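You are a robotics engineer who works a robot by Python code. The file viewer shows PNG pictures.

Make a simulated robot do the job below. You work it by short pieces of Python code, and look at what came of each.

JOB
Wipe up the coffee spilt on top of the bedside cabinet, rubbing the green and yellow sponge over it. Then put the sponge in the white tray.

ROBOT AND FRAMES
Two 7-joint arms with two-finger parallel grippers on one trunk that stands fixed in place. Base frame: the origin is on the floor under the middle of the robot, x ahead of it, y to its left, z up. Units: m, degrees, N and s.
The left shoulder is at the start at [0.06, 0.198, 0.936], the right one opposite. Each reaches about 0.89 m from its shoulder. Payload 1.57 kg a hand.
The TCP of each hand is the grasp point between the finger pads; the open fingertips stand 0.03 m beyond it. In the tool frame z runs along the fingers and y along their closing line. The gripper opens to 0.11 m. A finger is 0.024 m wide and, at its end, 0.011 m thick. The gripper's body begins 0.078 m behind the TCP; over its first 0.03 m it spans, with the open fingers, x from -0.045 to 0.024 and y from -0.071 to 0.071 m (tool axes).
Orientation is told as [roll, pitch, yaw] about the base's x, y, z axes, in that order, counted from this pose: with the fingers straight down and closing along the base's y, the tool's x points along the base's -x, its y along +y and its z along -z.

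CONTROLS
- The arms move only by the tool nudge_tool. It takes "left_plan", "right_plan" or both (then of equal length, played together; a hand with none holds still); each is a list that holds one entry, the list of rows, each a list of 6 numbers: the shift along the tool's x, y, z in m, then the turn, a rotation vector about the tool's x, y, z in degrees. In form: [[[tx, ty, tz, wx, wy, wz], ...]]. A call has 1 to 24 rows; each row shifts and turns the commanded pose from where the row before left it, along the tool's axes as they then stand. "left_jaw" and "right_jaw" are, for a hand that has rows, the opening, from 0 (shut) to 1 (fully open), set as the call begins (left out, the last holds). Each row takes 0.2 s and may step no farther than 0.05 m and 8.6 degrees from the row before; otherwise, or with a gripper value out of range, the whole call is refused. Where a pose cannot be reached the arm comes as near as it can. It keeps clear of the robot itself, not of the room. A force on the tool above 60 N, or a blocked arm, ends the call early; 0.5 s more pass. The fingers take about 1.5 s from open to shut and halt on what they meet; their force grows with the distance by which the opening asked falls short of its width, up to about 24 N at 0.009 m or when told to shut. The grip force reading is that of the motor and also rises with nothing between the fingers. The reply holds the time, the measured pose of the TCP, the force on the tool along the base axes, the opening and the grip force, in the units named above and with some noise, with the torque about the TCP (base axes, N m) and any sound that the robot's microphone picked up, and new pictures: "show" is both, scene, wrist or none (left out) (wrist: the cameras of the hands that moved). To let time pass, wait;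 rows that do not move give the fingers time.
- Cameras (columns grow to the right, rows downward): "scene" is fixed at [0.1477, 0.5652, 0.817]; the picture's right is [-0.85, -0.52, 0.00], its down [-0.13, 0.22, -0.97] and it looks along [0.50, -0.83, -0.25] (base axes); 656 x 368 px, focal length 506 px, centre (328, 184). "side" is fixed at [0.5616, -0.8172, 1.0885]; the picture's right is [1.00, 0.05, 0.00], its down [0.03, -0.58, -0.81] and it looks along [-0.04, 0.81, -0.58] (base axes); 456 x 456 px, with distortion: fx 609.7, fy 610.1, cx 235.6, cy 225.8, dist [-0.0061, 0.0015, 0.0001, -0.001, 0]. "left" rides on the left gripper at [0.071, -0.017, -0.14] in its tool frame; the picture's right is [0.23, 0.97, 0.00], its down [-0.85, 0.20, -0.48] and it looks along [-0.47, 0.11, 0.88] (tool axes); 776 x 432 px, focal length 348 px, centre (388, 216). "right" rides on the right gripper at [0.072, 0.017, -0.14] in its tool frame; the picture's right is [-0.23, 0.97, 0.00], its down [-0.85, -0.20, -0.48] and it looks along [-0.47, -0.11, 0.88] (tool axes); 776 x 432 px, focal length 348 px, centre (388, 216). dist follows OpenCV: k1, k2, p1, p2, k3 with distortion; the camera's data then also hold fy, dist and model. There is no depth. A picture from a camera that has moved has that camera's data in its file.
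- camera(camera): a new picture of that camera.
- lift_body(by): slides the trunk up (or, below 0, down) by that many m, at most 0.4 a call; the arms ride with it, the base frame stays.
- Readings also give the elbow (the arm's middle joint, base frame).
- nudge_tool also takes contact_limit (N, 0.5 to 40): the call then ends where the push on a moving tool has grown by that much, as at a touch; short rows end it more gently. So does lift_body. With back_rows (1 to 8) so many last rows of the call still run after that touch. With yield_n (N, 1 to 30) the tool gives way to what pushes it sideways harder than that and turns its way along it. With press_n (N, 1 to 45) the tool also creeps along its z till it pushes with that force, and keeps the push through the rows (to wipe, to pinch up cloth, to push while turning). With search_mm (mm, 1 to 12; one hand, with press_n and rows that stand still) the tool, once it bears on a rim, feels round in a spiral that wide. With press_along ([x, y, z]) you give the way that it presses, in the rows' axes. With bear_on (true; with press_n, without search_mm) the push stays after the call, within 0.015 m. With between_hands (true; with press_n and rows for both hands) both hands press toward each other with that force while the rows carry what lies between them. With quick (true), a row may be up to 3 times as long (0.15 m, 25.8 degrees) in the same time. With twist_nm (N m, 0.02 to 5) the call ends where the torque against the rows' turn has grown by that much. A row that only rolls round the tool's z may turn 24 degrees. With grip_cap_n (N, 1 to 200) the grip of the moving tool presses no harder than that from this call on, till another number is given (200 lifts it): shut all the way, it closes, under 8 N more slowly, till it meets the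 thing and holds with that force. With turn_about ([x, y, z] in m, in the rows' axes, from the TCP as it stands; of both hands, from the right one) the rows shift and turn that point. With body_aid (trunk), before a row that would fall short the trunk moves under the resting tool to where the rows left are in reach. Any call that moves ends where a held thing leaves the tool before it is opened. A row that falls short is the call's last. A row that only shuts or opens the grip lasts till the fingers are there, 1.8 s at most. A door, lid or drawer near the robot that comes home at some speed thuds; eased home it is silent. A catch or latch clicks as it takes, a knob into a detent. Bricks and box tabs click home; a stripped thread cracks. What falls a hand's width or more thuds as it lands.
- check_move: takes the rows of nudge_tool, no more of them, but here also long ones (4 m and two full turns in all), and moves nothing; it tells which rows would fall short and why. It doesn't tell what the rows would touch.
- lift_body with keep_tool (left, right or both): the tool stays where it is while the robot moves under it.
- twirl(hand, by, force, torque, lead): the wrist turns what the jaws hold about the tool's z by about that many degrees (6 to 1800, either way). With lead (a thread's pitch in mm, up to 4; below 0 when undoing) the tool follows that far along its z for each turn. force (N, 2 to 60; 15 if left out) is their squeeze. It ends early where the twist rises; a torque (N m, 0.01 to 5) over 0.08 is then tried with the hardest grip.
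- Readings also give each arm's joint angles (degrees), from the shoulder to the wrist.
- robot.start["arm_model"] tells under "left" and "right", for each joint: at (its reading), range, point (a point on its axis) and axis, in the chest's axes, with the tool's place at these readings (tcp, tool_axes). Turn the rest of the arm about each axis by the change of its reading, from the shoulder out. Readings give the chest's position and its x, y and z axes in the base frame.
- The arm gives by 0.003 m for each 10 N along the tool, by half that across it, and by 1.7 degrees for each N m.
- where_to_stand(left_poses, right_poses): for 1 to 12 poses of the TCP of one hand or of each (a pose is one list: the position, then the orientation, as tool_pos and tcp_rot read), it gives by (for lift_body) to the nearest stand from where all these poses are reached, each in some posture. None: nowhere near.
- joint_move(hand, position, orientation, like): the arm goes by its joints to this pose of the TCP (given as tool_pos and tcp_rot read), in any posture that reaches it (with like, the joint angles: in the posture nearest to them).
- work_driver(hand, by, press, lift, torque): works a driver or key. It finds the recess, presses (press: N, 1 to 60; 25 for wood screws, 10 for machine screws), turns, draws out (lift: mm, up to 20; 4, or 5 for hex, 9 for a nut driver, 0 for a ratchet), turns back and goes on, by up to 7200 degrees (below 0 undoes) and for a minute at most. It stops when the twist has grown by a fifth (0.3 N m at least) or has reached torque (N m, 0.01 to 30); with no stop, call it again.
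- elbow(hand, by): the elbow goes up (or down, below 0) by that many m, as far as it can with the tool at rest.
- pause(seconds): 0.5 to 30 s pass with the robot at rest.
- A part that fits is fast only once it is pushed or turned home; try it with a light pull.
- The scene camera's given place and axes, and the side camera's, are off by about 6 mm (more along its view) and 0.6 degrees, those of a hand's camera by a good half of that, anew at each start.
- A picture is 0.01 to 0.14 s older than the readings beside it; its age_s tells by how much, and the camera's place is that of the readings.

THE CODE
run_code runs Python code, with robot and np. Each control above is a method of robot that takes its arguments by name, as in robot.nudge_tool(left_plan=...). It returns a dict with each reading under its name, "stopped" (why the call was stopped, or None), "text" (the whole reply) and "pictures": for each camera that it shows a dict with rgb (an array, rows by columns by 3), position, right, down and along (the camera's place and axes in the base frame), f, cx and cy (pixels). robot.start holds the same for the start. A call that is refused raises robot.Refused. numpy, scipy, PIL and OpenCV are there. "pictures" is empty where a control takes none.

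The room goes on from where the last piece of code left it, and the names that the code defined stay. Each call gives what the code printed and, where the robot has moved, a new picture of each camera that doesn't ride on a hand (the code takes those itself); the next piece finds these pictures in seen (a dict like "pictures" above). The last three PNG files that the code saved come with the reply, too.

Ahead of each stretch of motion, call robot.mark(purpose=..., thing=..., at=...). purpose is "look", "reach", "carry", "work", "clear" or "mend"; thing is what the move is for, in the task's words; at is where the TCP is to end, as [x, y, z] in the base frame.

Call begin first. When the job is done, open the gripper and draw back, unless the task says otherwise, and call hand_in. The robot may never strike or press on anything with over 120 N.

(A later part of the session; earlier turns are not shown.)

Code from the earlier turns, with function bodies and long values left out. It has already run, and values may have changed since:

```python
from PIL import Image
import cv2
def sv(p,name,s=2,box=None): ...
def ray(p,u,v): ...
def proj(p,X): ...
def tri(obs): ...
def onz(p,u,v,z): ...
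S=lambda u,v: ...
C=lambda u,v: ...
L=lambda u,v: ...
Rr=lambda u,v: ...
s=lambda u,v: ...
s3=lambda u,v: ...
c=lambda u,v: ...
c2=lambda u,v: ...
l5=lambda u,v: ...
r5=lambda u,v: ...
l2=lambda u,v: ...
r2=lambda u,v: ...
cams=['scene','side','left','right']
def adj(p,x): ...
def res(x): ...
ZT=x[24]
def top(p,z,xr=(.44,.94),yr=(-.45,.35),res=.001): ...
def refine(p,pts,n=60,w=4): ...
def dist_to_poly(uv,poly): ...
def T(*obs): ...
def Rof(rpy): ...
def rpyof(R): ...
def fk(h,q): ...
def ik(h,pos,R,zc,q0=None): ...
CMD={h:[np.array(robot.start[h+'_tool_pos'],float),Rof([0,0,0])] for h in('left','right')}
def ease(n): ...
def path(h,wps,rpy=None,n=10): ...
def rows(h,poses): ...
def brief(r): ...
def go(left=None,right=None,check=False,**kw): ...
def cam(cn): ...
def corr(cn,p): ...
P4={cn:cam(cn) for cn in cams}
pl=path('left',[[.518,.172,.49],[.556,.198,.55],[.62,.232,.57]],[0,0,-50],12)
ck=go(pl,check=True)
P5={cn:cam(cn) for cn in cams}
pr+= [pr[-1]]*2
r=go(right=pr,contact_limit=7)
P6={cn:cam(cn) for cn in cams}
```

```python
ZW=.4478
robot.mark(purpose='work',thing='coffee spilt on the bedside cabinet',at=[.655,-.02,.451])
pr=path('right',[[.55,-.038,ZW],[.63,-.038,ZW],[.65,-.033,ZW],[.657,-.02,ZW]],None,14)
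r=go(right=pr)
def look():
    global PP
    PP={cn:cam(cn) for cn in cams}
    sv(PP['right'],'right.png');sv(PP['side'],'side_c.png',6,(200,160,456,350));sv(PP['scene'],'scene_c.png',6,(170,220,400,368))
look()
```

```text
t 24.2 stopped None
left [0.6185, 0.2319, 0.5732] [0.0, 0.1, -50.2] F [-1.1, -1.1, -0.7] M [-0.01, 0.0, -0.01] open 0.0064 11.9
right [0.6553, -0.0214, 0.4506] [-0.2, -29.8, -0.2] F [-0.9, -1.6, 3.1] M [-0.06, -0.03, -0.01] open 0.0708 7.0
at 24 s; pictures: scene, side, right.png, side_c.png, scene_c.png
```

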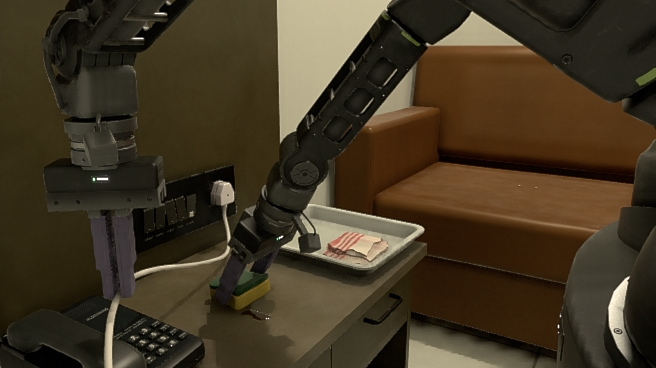

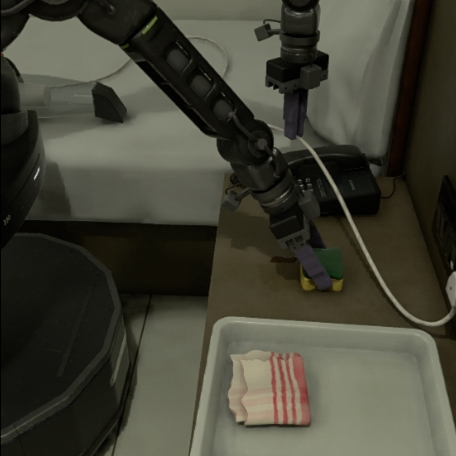

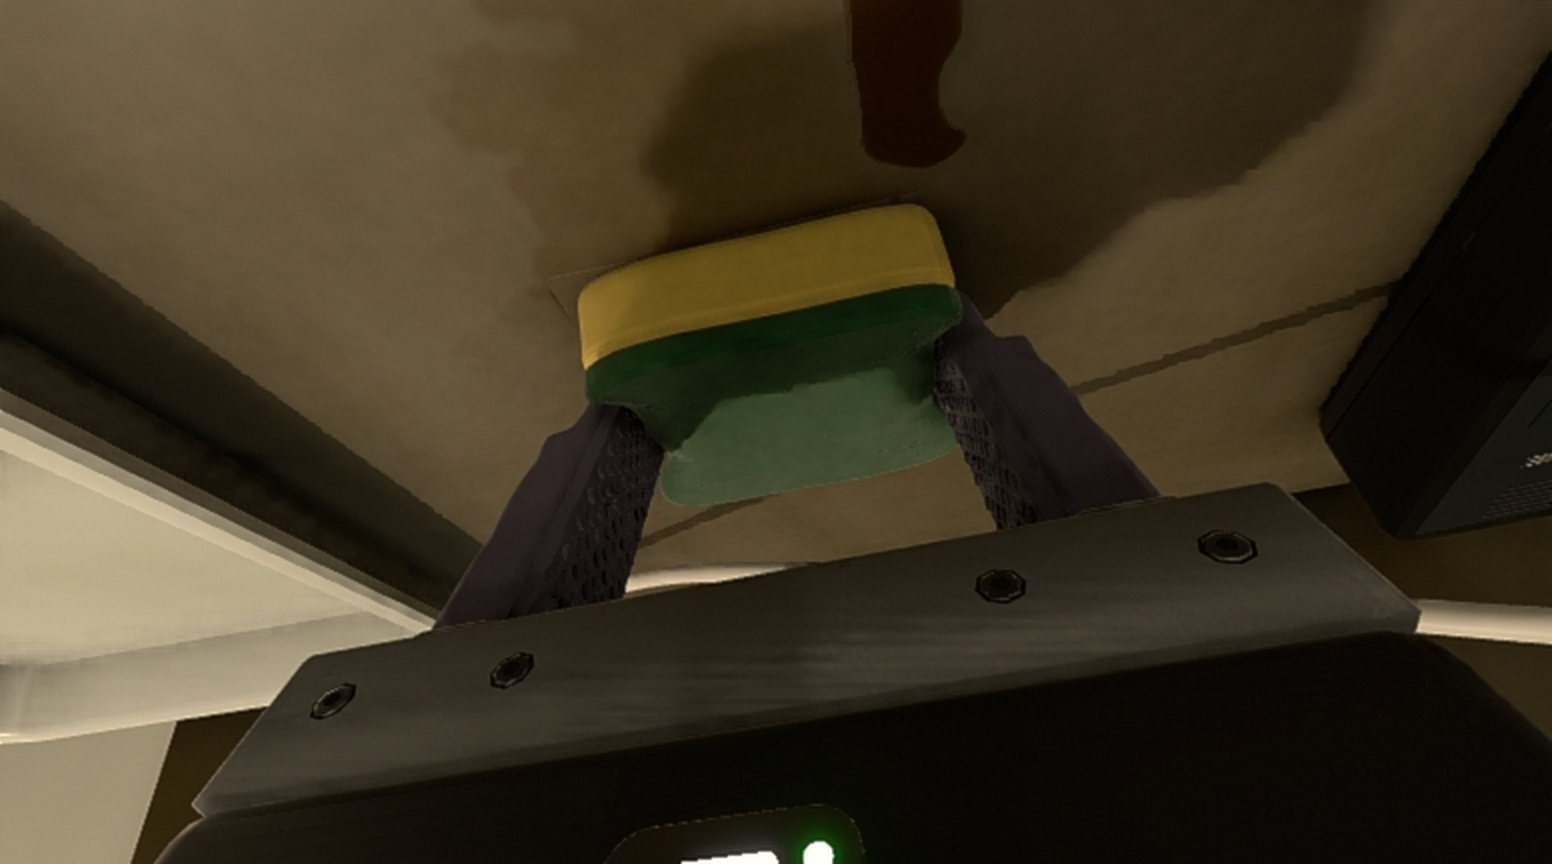

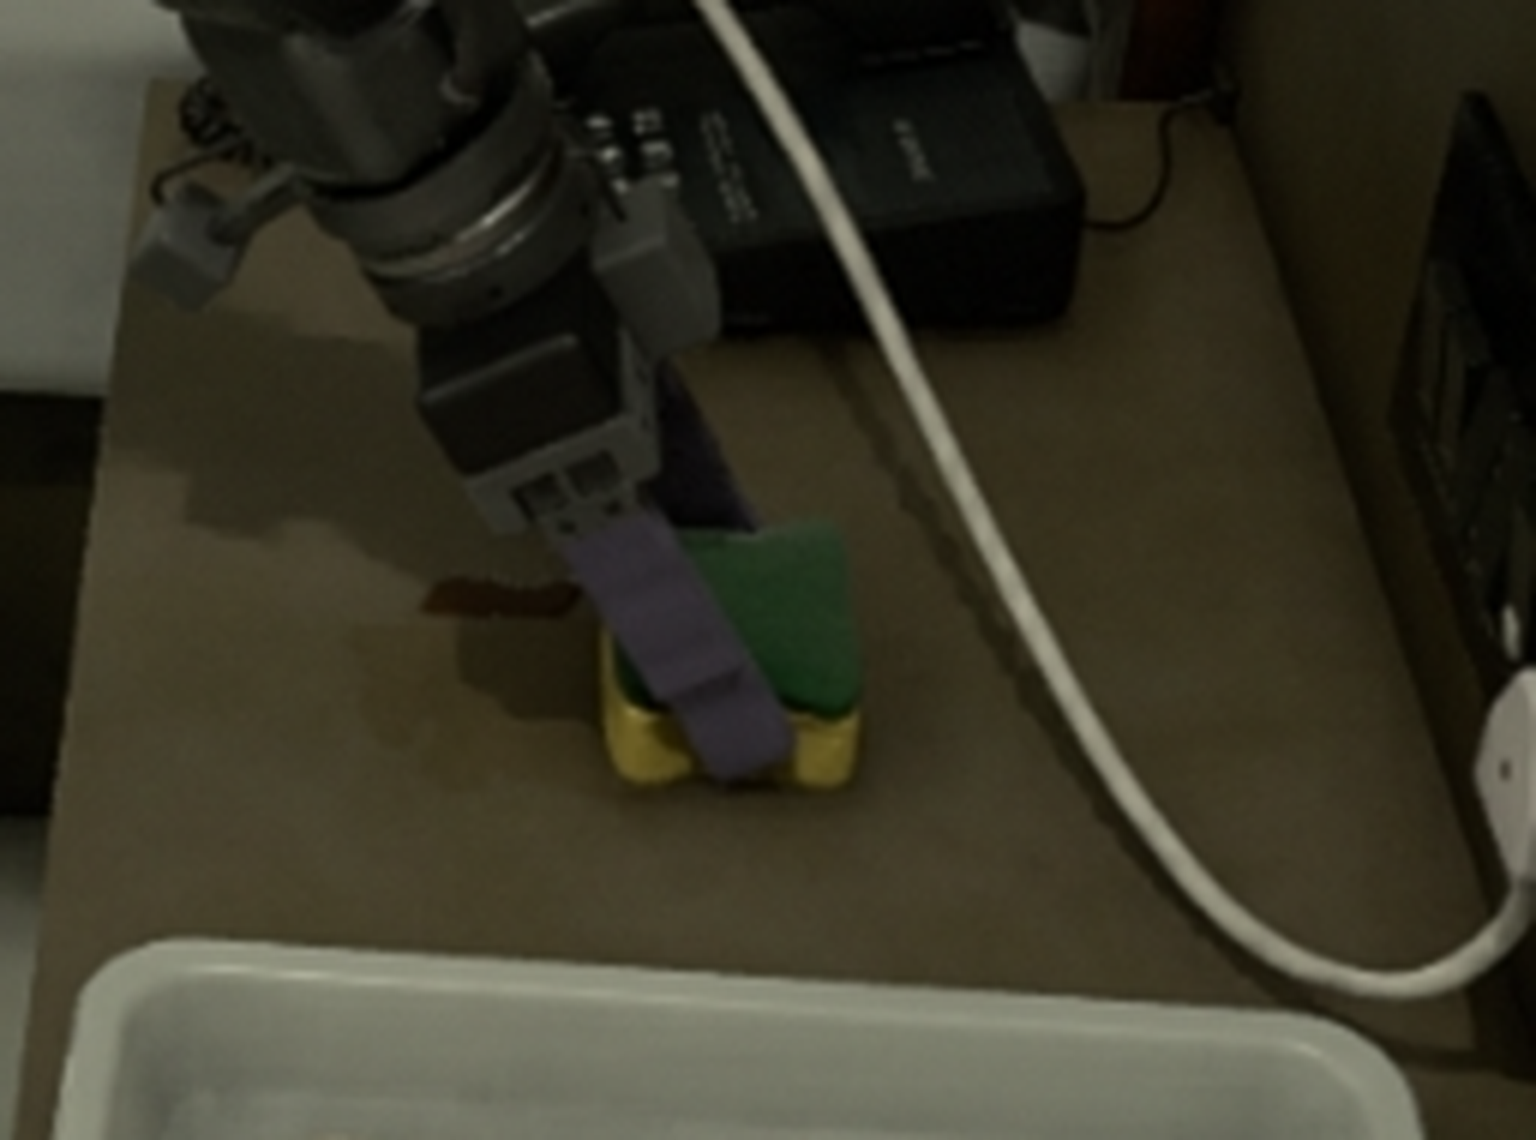

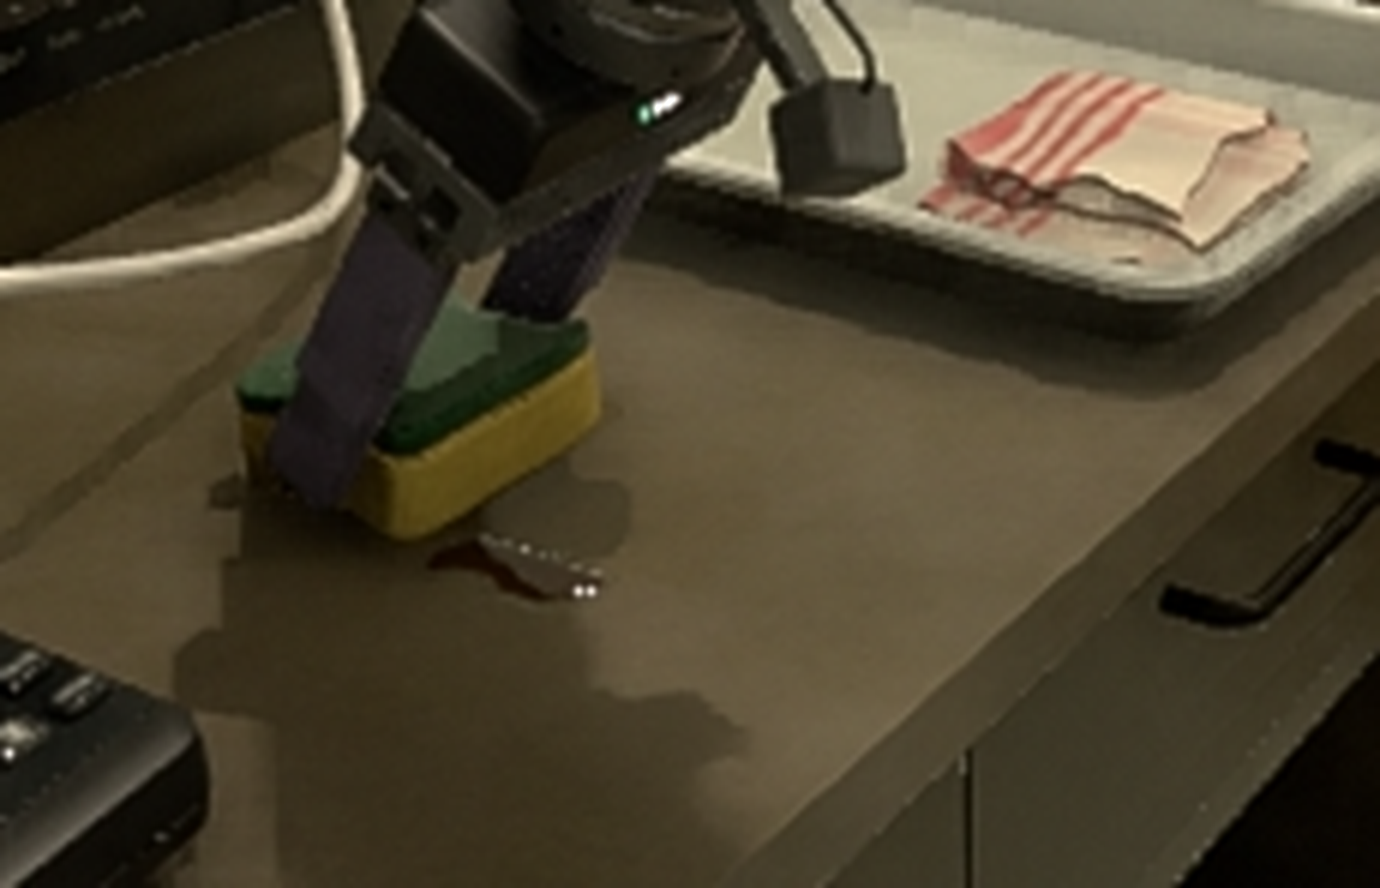

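```python
ZW=.4472
oval=[[.650,-.003,ZW],[.63,.003,ZW],[.57,.003,ZW],[.55,-.003,ZW],[.543,-.02,ZW],[.55,-.037,ZW],[.57,-.043,ZW],[.63,-.043,ZW],[.652,-.037,ZW],[.66,-.02,ZW]]
robot.mark(purpose='work',thing='coffee spilt on the bedside cabinet',at=[.658,-.02,.45])
r=go(right=path('right',oval,None,24))
look()
```

```text
t 29.5 stopped None
left [0.6185, 0.2319, 0.5731] [0.0, 0.1, -50.2] F [-0.4, 0.0, -0.7] M [-0.02, 0.0, -0.02] open 0.0064 12.3
right [0.6588, -0.0204, 0.4494] [-0.3, -29.9, -0.1] F [-0.7, -1.2, 3.6] M [-0.07, 0.0, 0.0] open 0.0708 7.0
at 29 s; pictures: scene, side, right.png, side_c.png, scene_c.png
```

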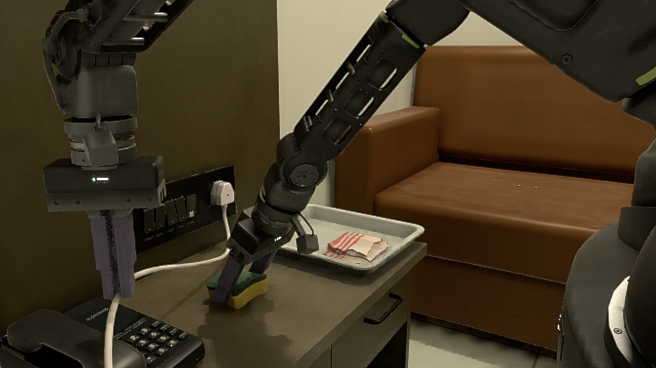

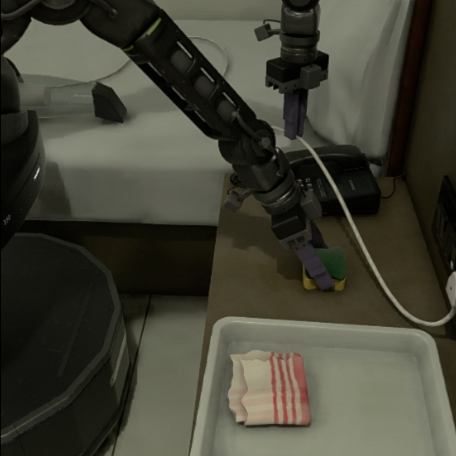

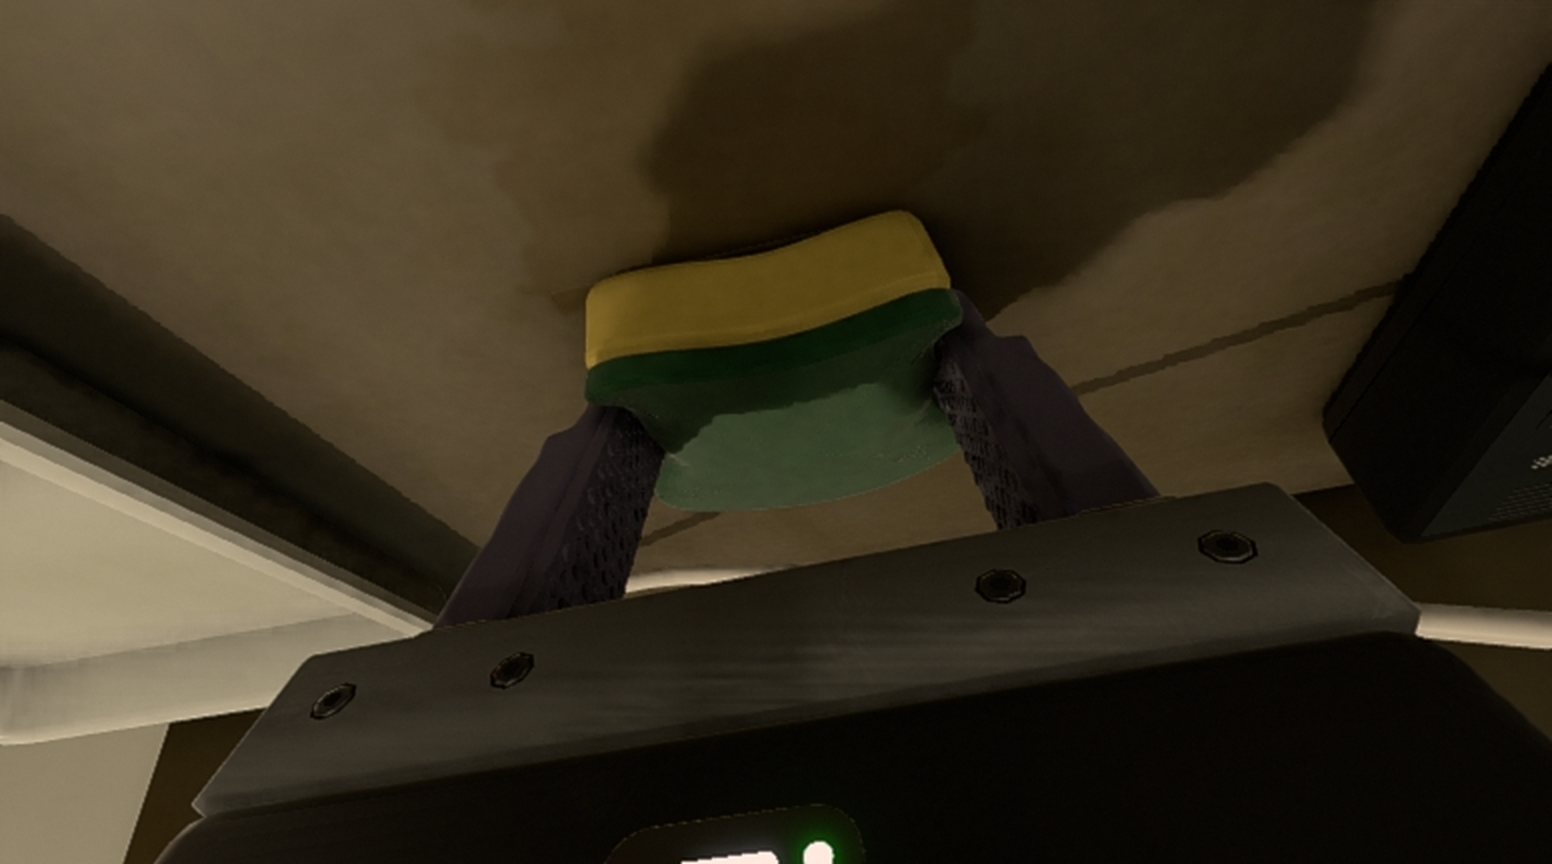

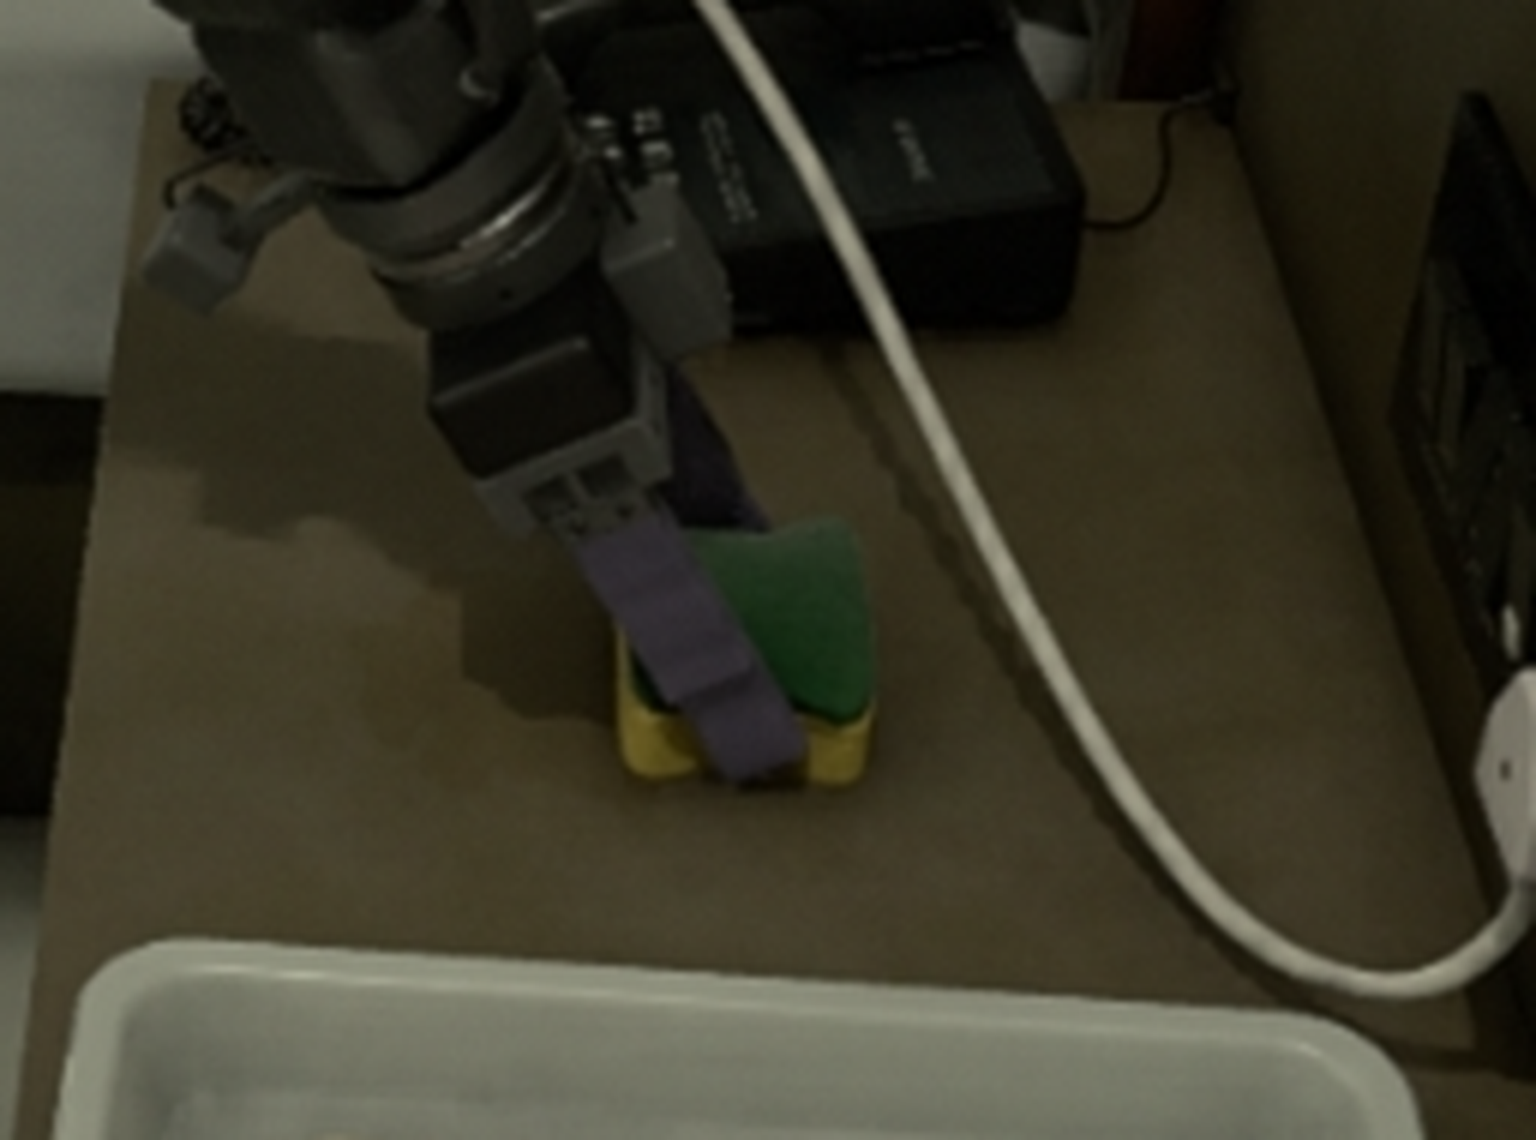

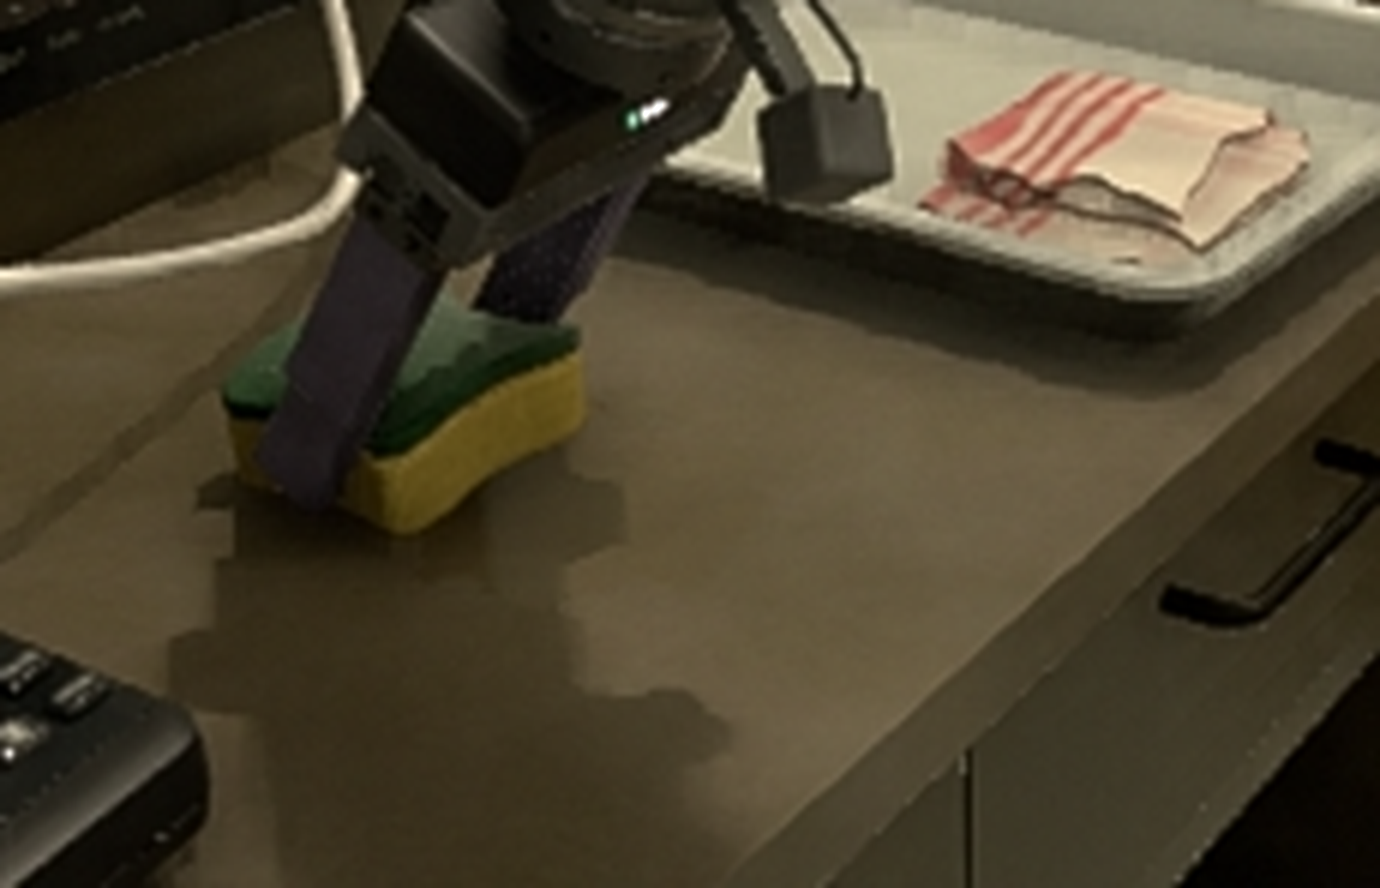

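```python
def avgcam(cn,n=6):
    ps=[cam(cn) for _ in range(n)];p=dict(ps[-1]);p['rgb']=np.mean([q['rgb'].astype('f4') for q in ps],0);return corr(cn,p)
def filmmap(p,xr=(.5,.74),yr=(-.13,.09),res=.0004,sig=1.2):
    im=cv2.GaussianBlur(p['rgb'].astype('f4'),(0,0),sig);ra=im[...,2]/(im[...,0]+1e-3)
    xs=np.arange(xr[0],xr[1],res);ys=np.arange(yr[1],yr[0],-res);XX,YY=np.meshgrid(xs,ys)
    uv=proj(p,np.stack([XX.ravel(),YY.ravel(),np.full(XX.size,ZT)],1))-.5
    m=cv2.remap(ra,uv[:,0].reshape(XX.shape).astype('f4'),uv[:,1].reshape(XX.shape).astype('f4'),cv2.INTER_LINEAR)
    ref=np.median(m[(YY<-.09)&(m>0)])
    def at(x,y): k=(abs(XX-x)<.005)&(abs(YY-y)<.005);return round(float(m[k].mean()/ref),3)
    print('ref',round(float(ref),3),[(y,at(.61,y)) for y in(-.09,-.05,-.035,-.02,0,.015,.05)])
    g=cv2.applyColorMap(np.clip((m/ref-.7)/.4*255,0,255).astype('u1'),cv2.COLORMAP_VIRIDIS)[...,::-1].copy()
    for gx in np.arange(.5,xr[1],.05):
        for gy in np.arange(-.1,yr[1],.05): cv2.circle(g,(int((gx-xr[0])/res),int((yr[1]-gy)/res)),2,(255,0,0),-1)
    return g
HIST=[]
def film():
    ps={cn:avgcam(cn) for cn in('right','side','scene')};HIST.append(ps)
    Image.fromarray(np.hstack([filmmap(p) for p in ps.values()])).save('film.png')
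film()
```

```text
ref 0.574 [(-0.09, 0.984), (-0.05, 0.791), (-0.035, 0.682), (-0.02, 0.453), (0, 0.488), (0.015, 0.529), (0.05, 0.696)]
ref 0.618 [(-0.09, 0.975), (-0.05, 0.83), (-0.035, 0.751), (-0.02, 0.683), (0, 0.716), (0.015, 0.754), (0.05, 1.138)]
ref 0.634 [(-0.09, 0.984), (-0.05, 0.916), (-0.035, 0.889), (-0.02, 0.862), (0, 0.844), (0.015, 0.784), (0.05, 0.76)]
at 29 s; pictures: film.png
```

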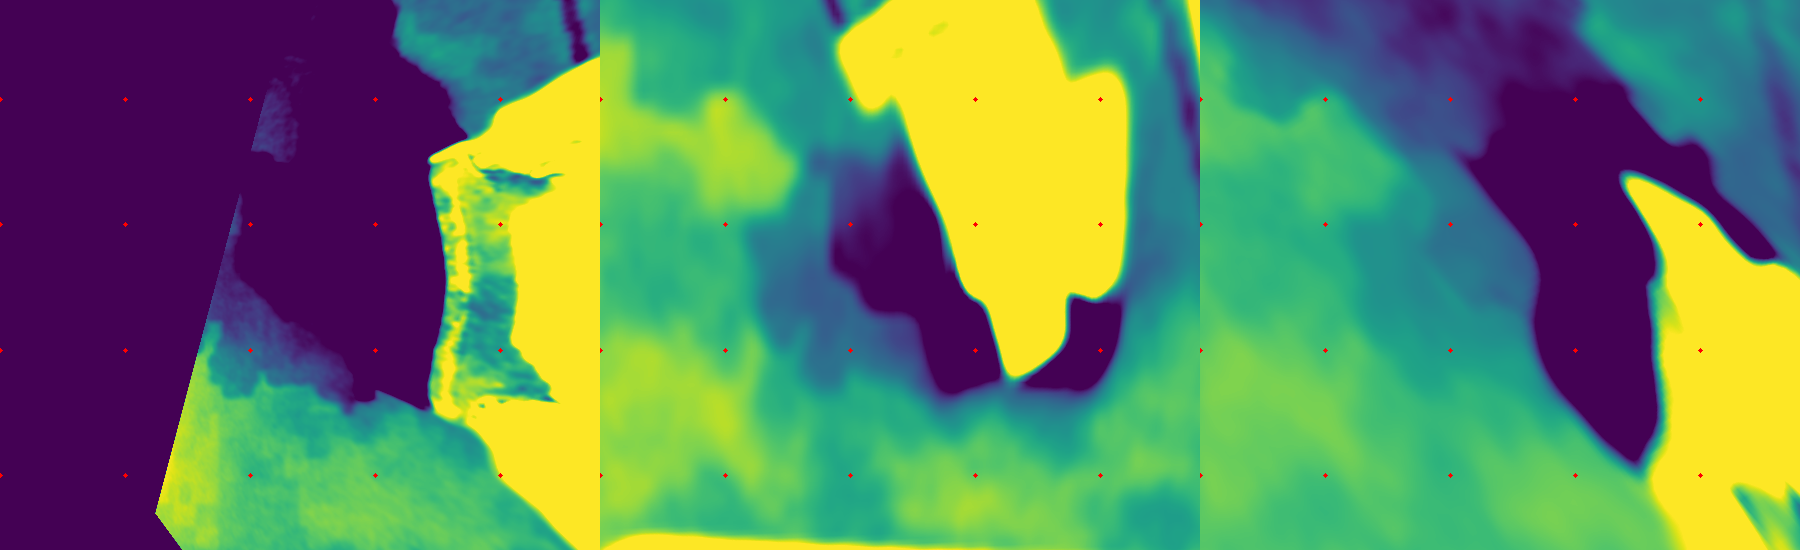

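```python
oval=[[.650,-.006,ZW],[.63,-.001,ZW],[.57,-.001,ZW],[.55,-.006,ZW],[.543,-.02,ZW],[.55,-.036,ZW],[.57,-.042,ZW],[.63,-.042,ZW],[.652,-.036,ZW],[.66,-.02,ZW]]
robot.mark(purpose='work',thing='coffee spilt on the bedside cabinet',at=[.658,-.02,.45])
r=go(right=path('right',oval,None,22),right_jaw=.70)
look();film()
def enh(p,box=(150,0,560,200)):
    a=p['rgb'][box[1]:box[3],box[0]:box[2]];return np.clip((a-15)*2.6,0,255).astype('u1')
sv(np.vstack([enh(h['right']) for h in HIST[-2:]]),'cmp.png',3);sv(PP['right'],'right.png')
```

```text
t 34.3 stopped None
left [0.6185, 0.2319, 0.5731] [0.0, 0.1, -50.2] F [0.1, -1.0, -0.1] M [-0.01, 0.0, -0.05] open 0.0064 11.9
right [0.6573, -0.0217, 0.4512] [-0.3, -30.1, 0.0] F [0.3, -1.9, 2.6] M [-0.05, 0.0, 0.0] open 0.0799 5.5
ref 0.579 [(-0.09, 0.982), (-0.05, 0.82), (-0.035, 0.697), (-0.02, 0.52), (0, 0.549), (0.015, 0.583), (0.05, 0.719)]
ref 0.616 [(-0.09, 0.979), (-0.05, 0.863), (-0.035, 0.782), (-0.02, 0.71), (0, 0.742), (0.015, 0.78), (0.05, 1.078)]
ref 0.635 [(-0.09, 0.983), (-0.05, 0.919), (-0.035, 0.888), (-0.02, 0.834), (0, 0.82), (0.015, 0.781), (0.05, 0.761)]
at 34 s; pictures: scene, side, film.png, cmp.png, right.png
```

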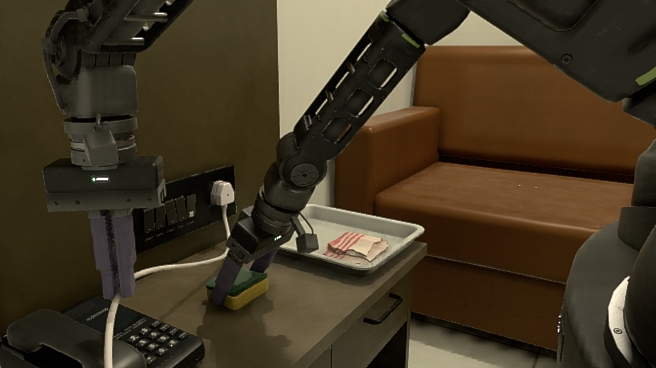

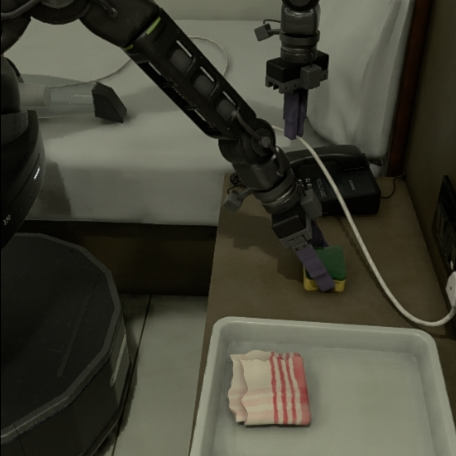

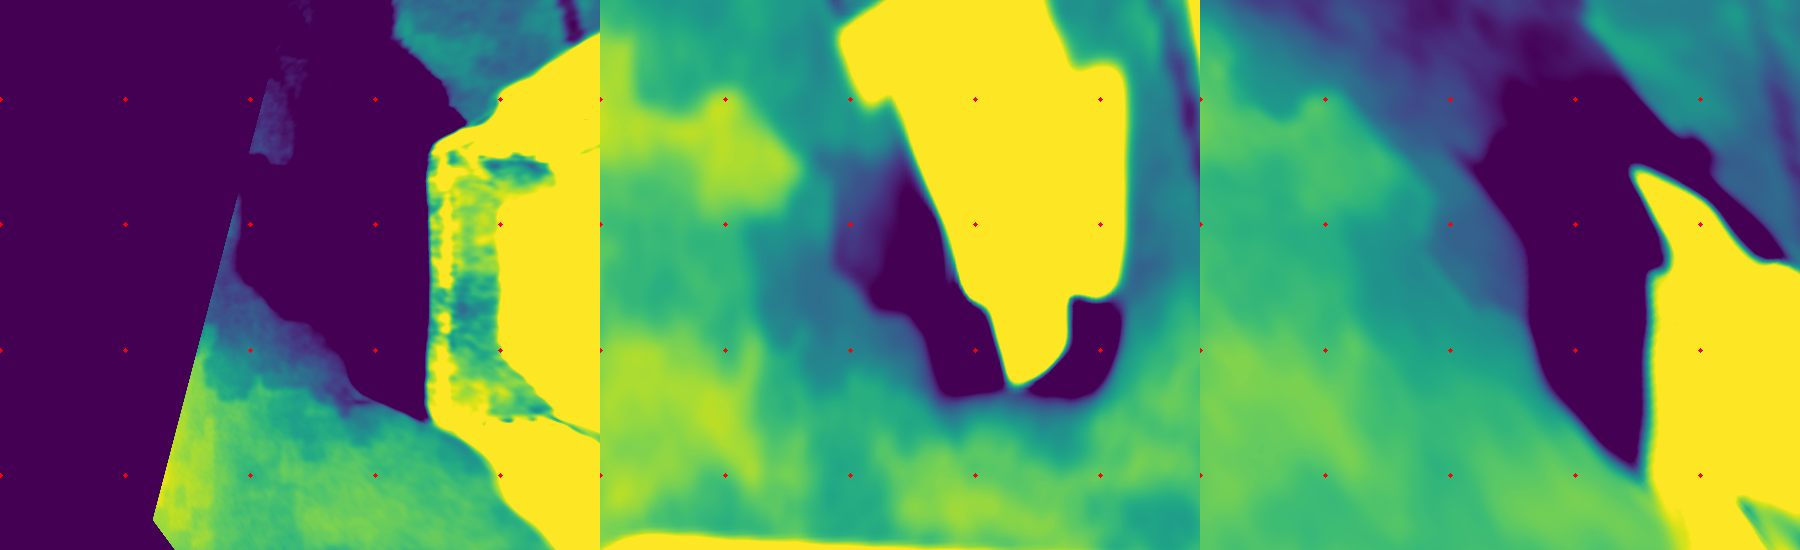

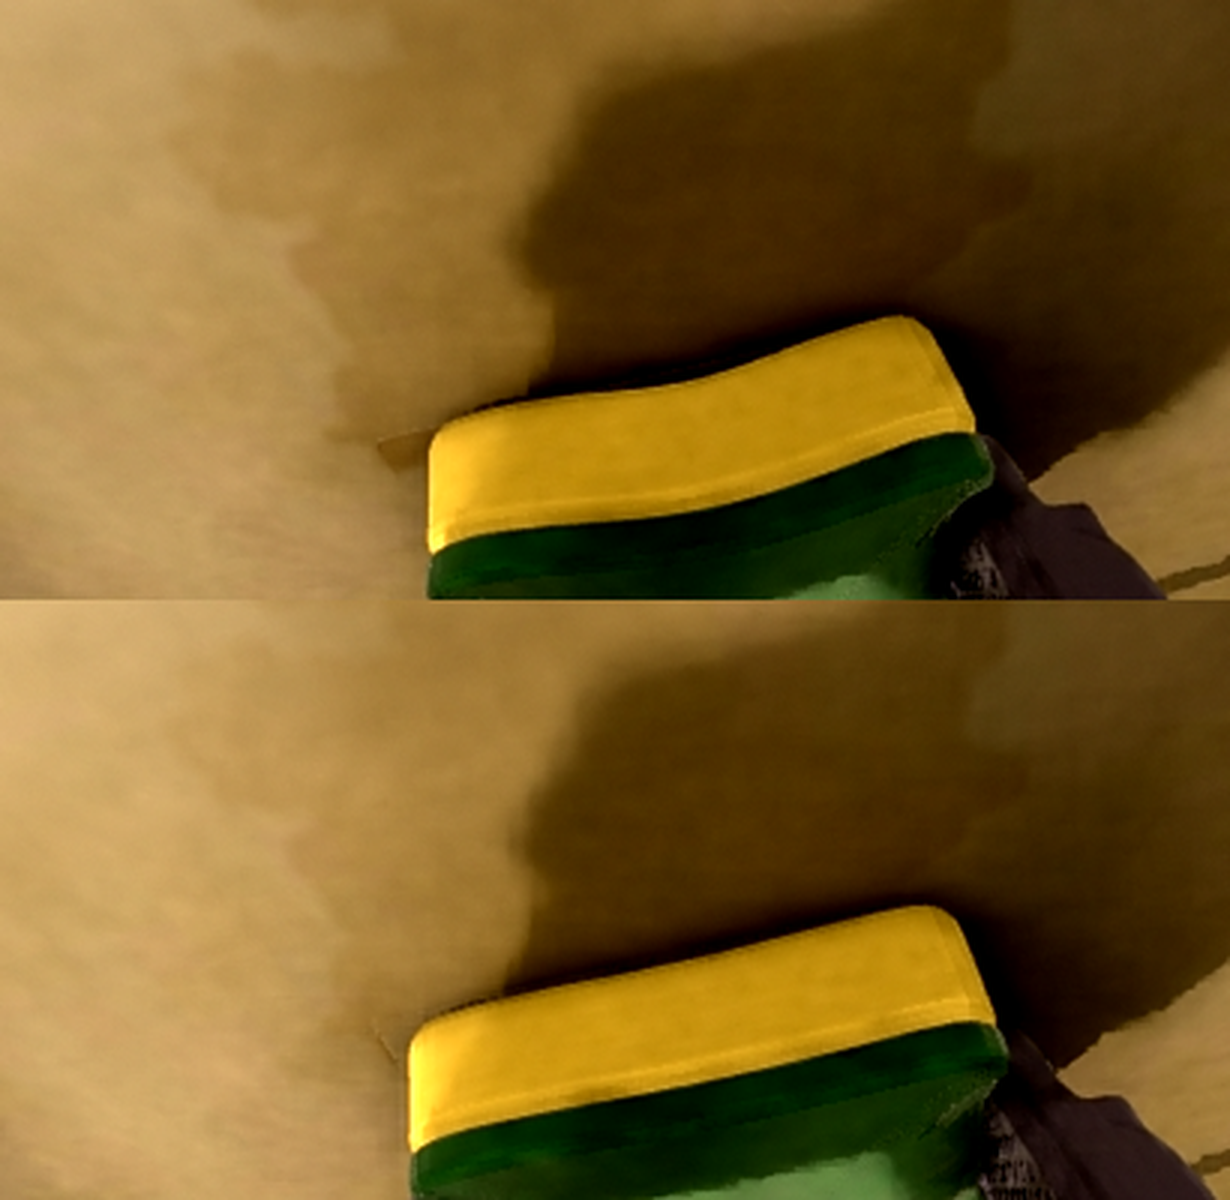

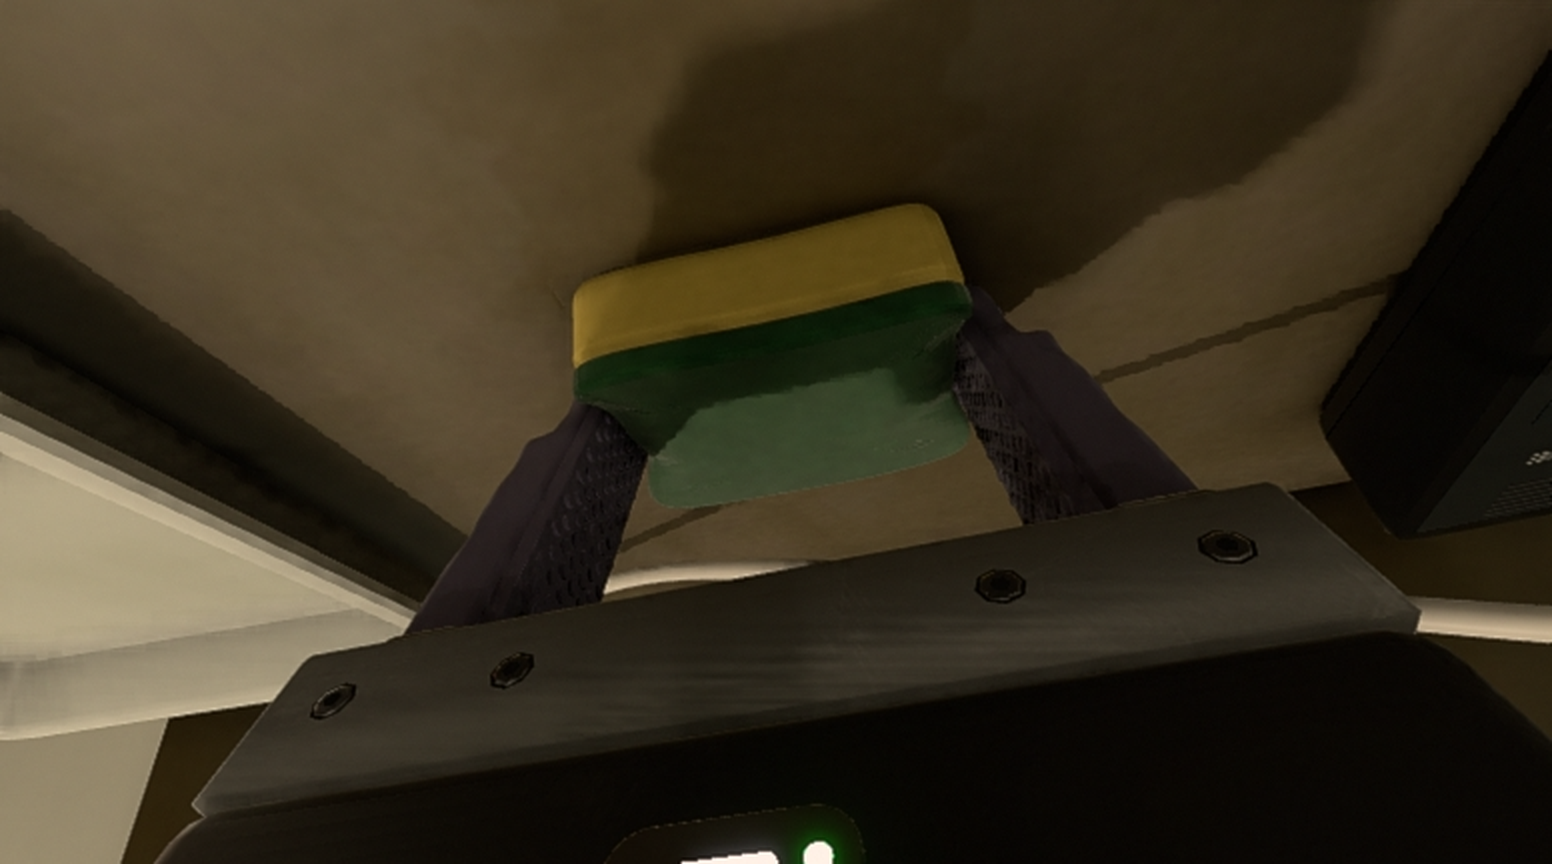

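```python
ZW=.4465
def rounds(k=2,n=24,cx=.604,cy=-.021,ax=.056,ay=.02):
    t=(np.arange(n)+.5)/n;v=np.minimum(1,np.minimum(t,1-t)/.08);a=np.cumsum(v)/v.sum()*2*np.pi*k
    return [(np.array([cx+ax*np.cos(b),cy+ay*np.sin(b),ZW]),CMD['right'][1]) for b in a]
robot.mark(purpose='work',thing='coffee spilt on the bedside cabinet',at=[.658,-.021,.45])
r=go(right=rounds())
look();film()
sv(np.vstack([enh(h['right']) for h in HIST[-2:]]),'cmp.png',3);sv(PP['right'],'right.png')
```

```text
t 39.4 stopped None
left [0.6185, 0.2318, 0.5732] [0.1, 0.1, -50.2] F [0.0, -0.3, -0.7] M [-0.02, 0.03, 0.02] open 0.0064 12.1
right [0.6598, -0.0218, 0.4498] [-0.3, -29.9, 0.0] F [-2.0, -1.8, 4.4] M [-0.05, 0.05, -0.01] open 0.0799 4.9
ref 0.578 [(-0.09, 0.984), (-0.05, 0.861), (-0.035, 0.735), (-0.02, 0.549), (0, 0.588), (0.015, 0.631), (0.05, 0.728)]
ref 0.617 [(-0.09, 0.978), (-0.05, 0.893), (-0.035, 0.783), (-0.02, 0.735), (0, 0.77), (0.015, 0.805), (0.05, 1.18)]
ref 0.635 [(-0.09, 0.983), (-0.05, 0.927), (-0.035, 0.877), (-0.02, 0.808), (0, 0.794), (0.015, 0.772), (0.05, 0.756)]
at 39 s; pictures: scene, side, film.png, cmp.png, right.png
```

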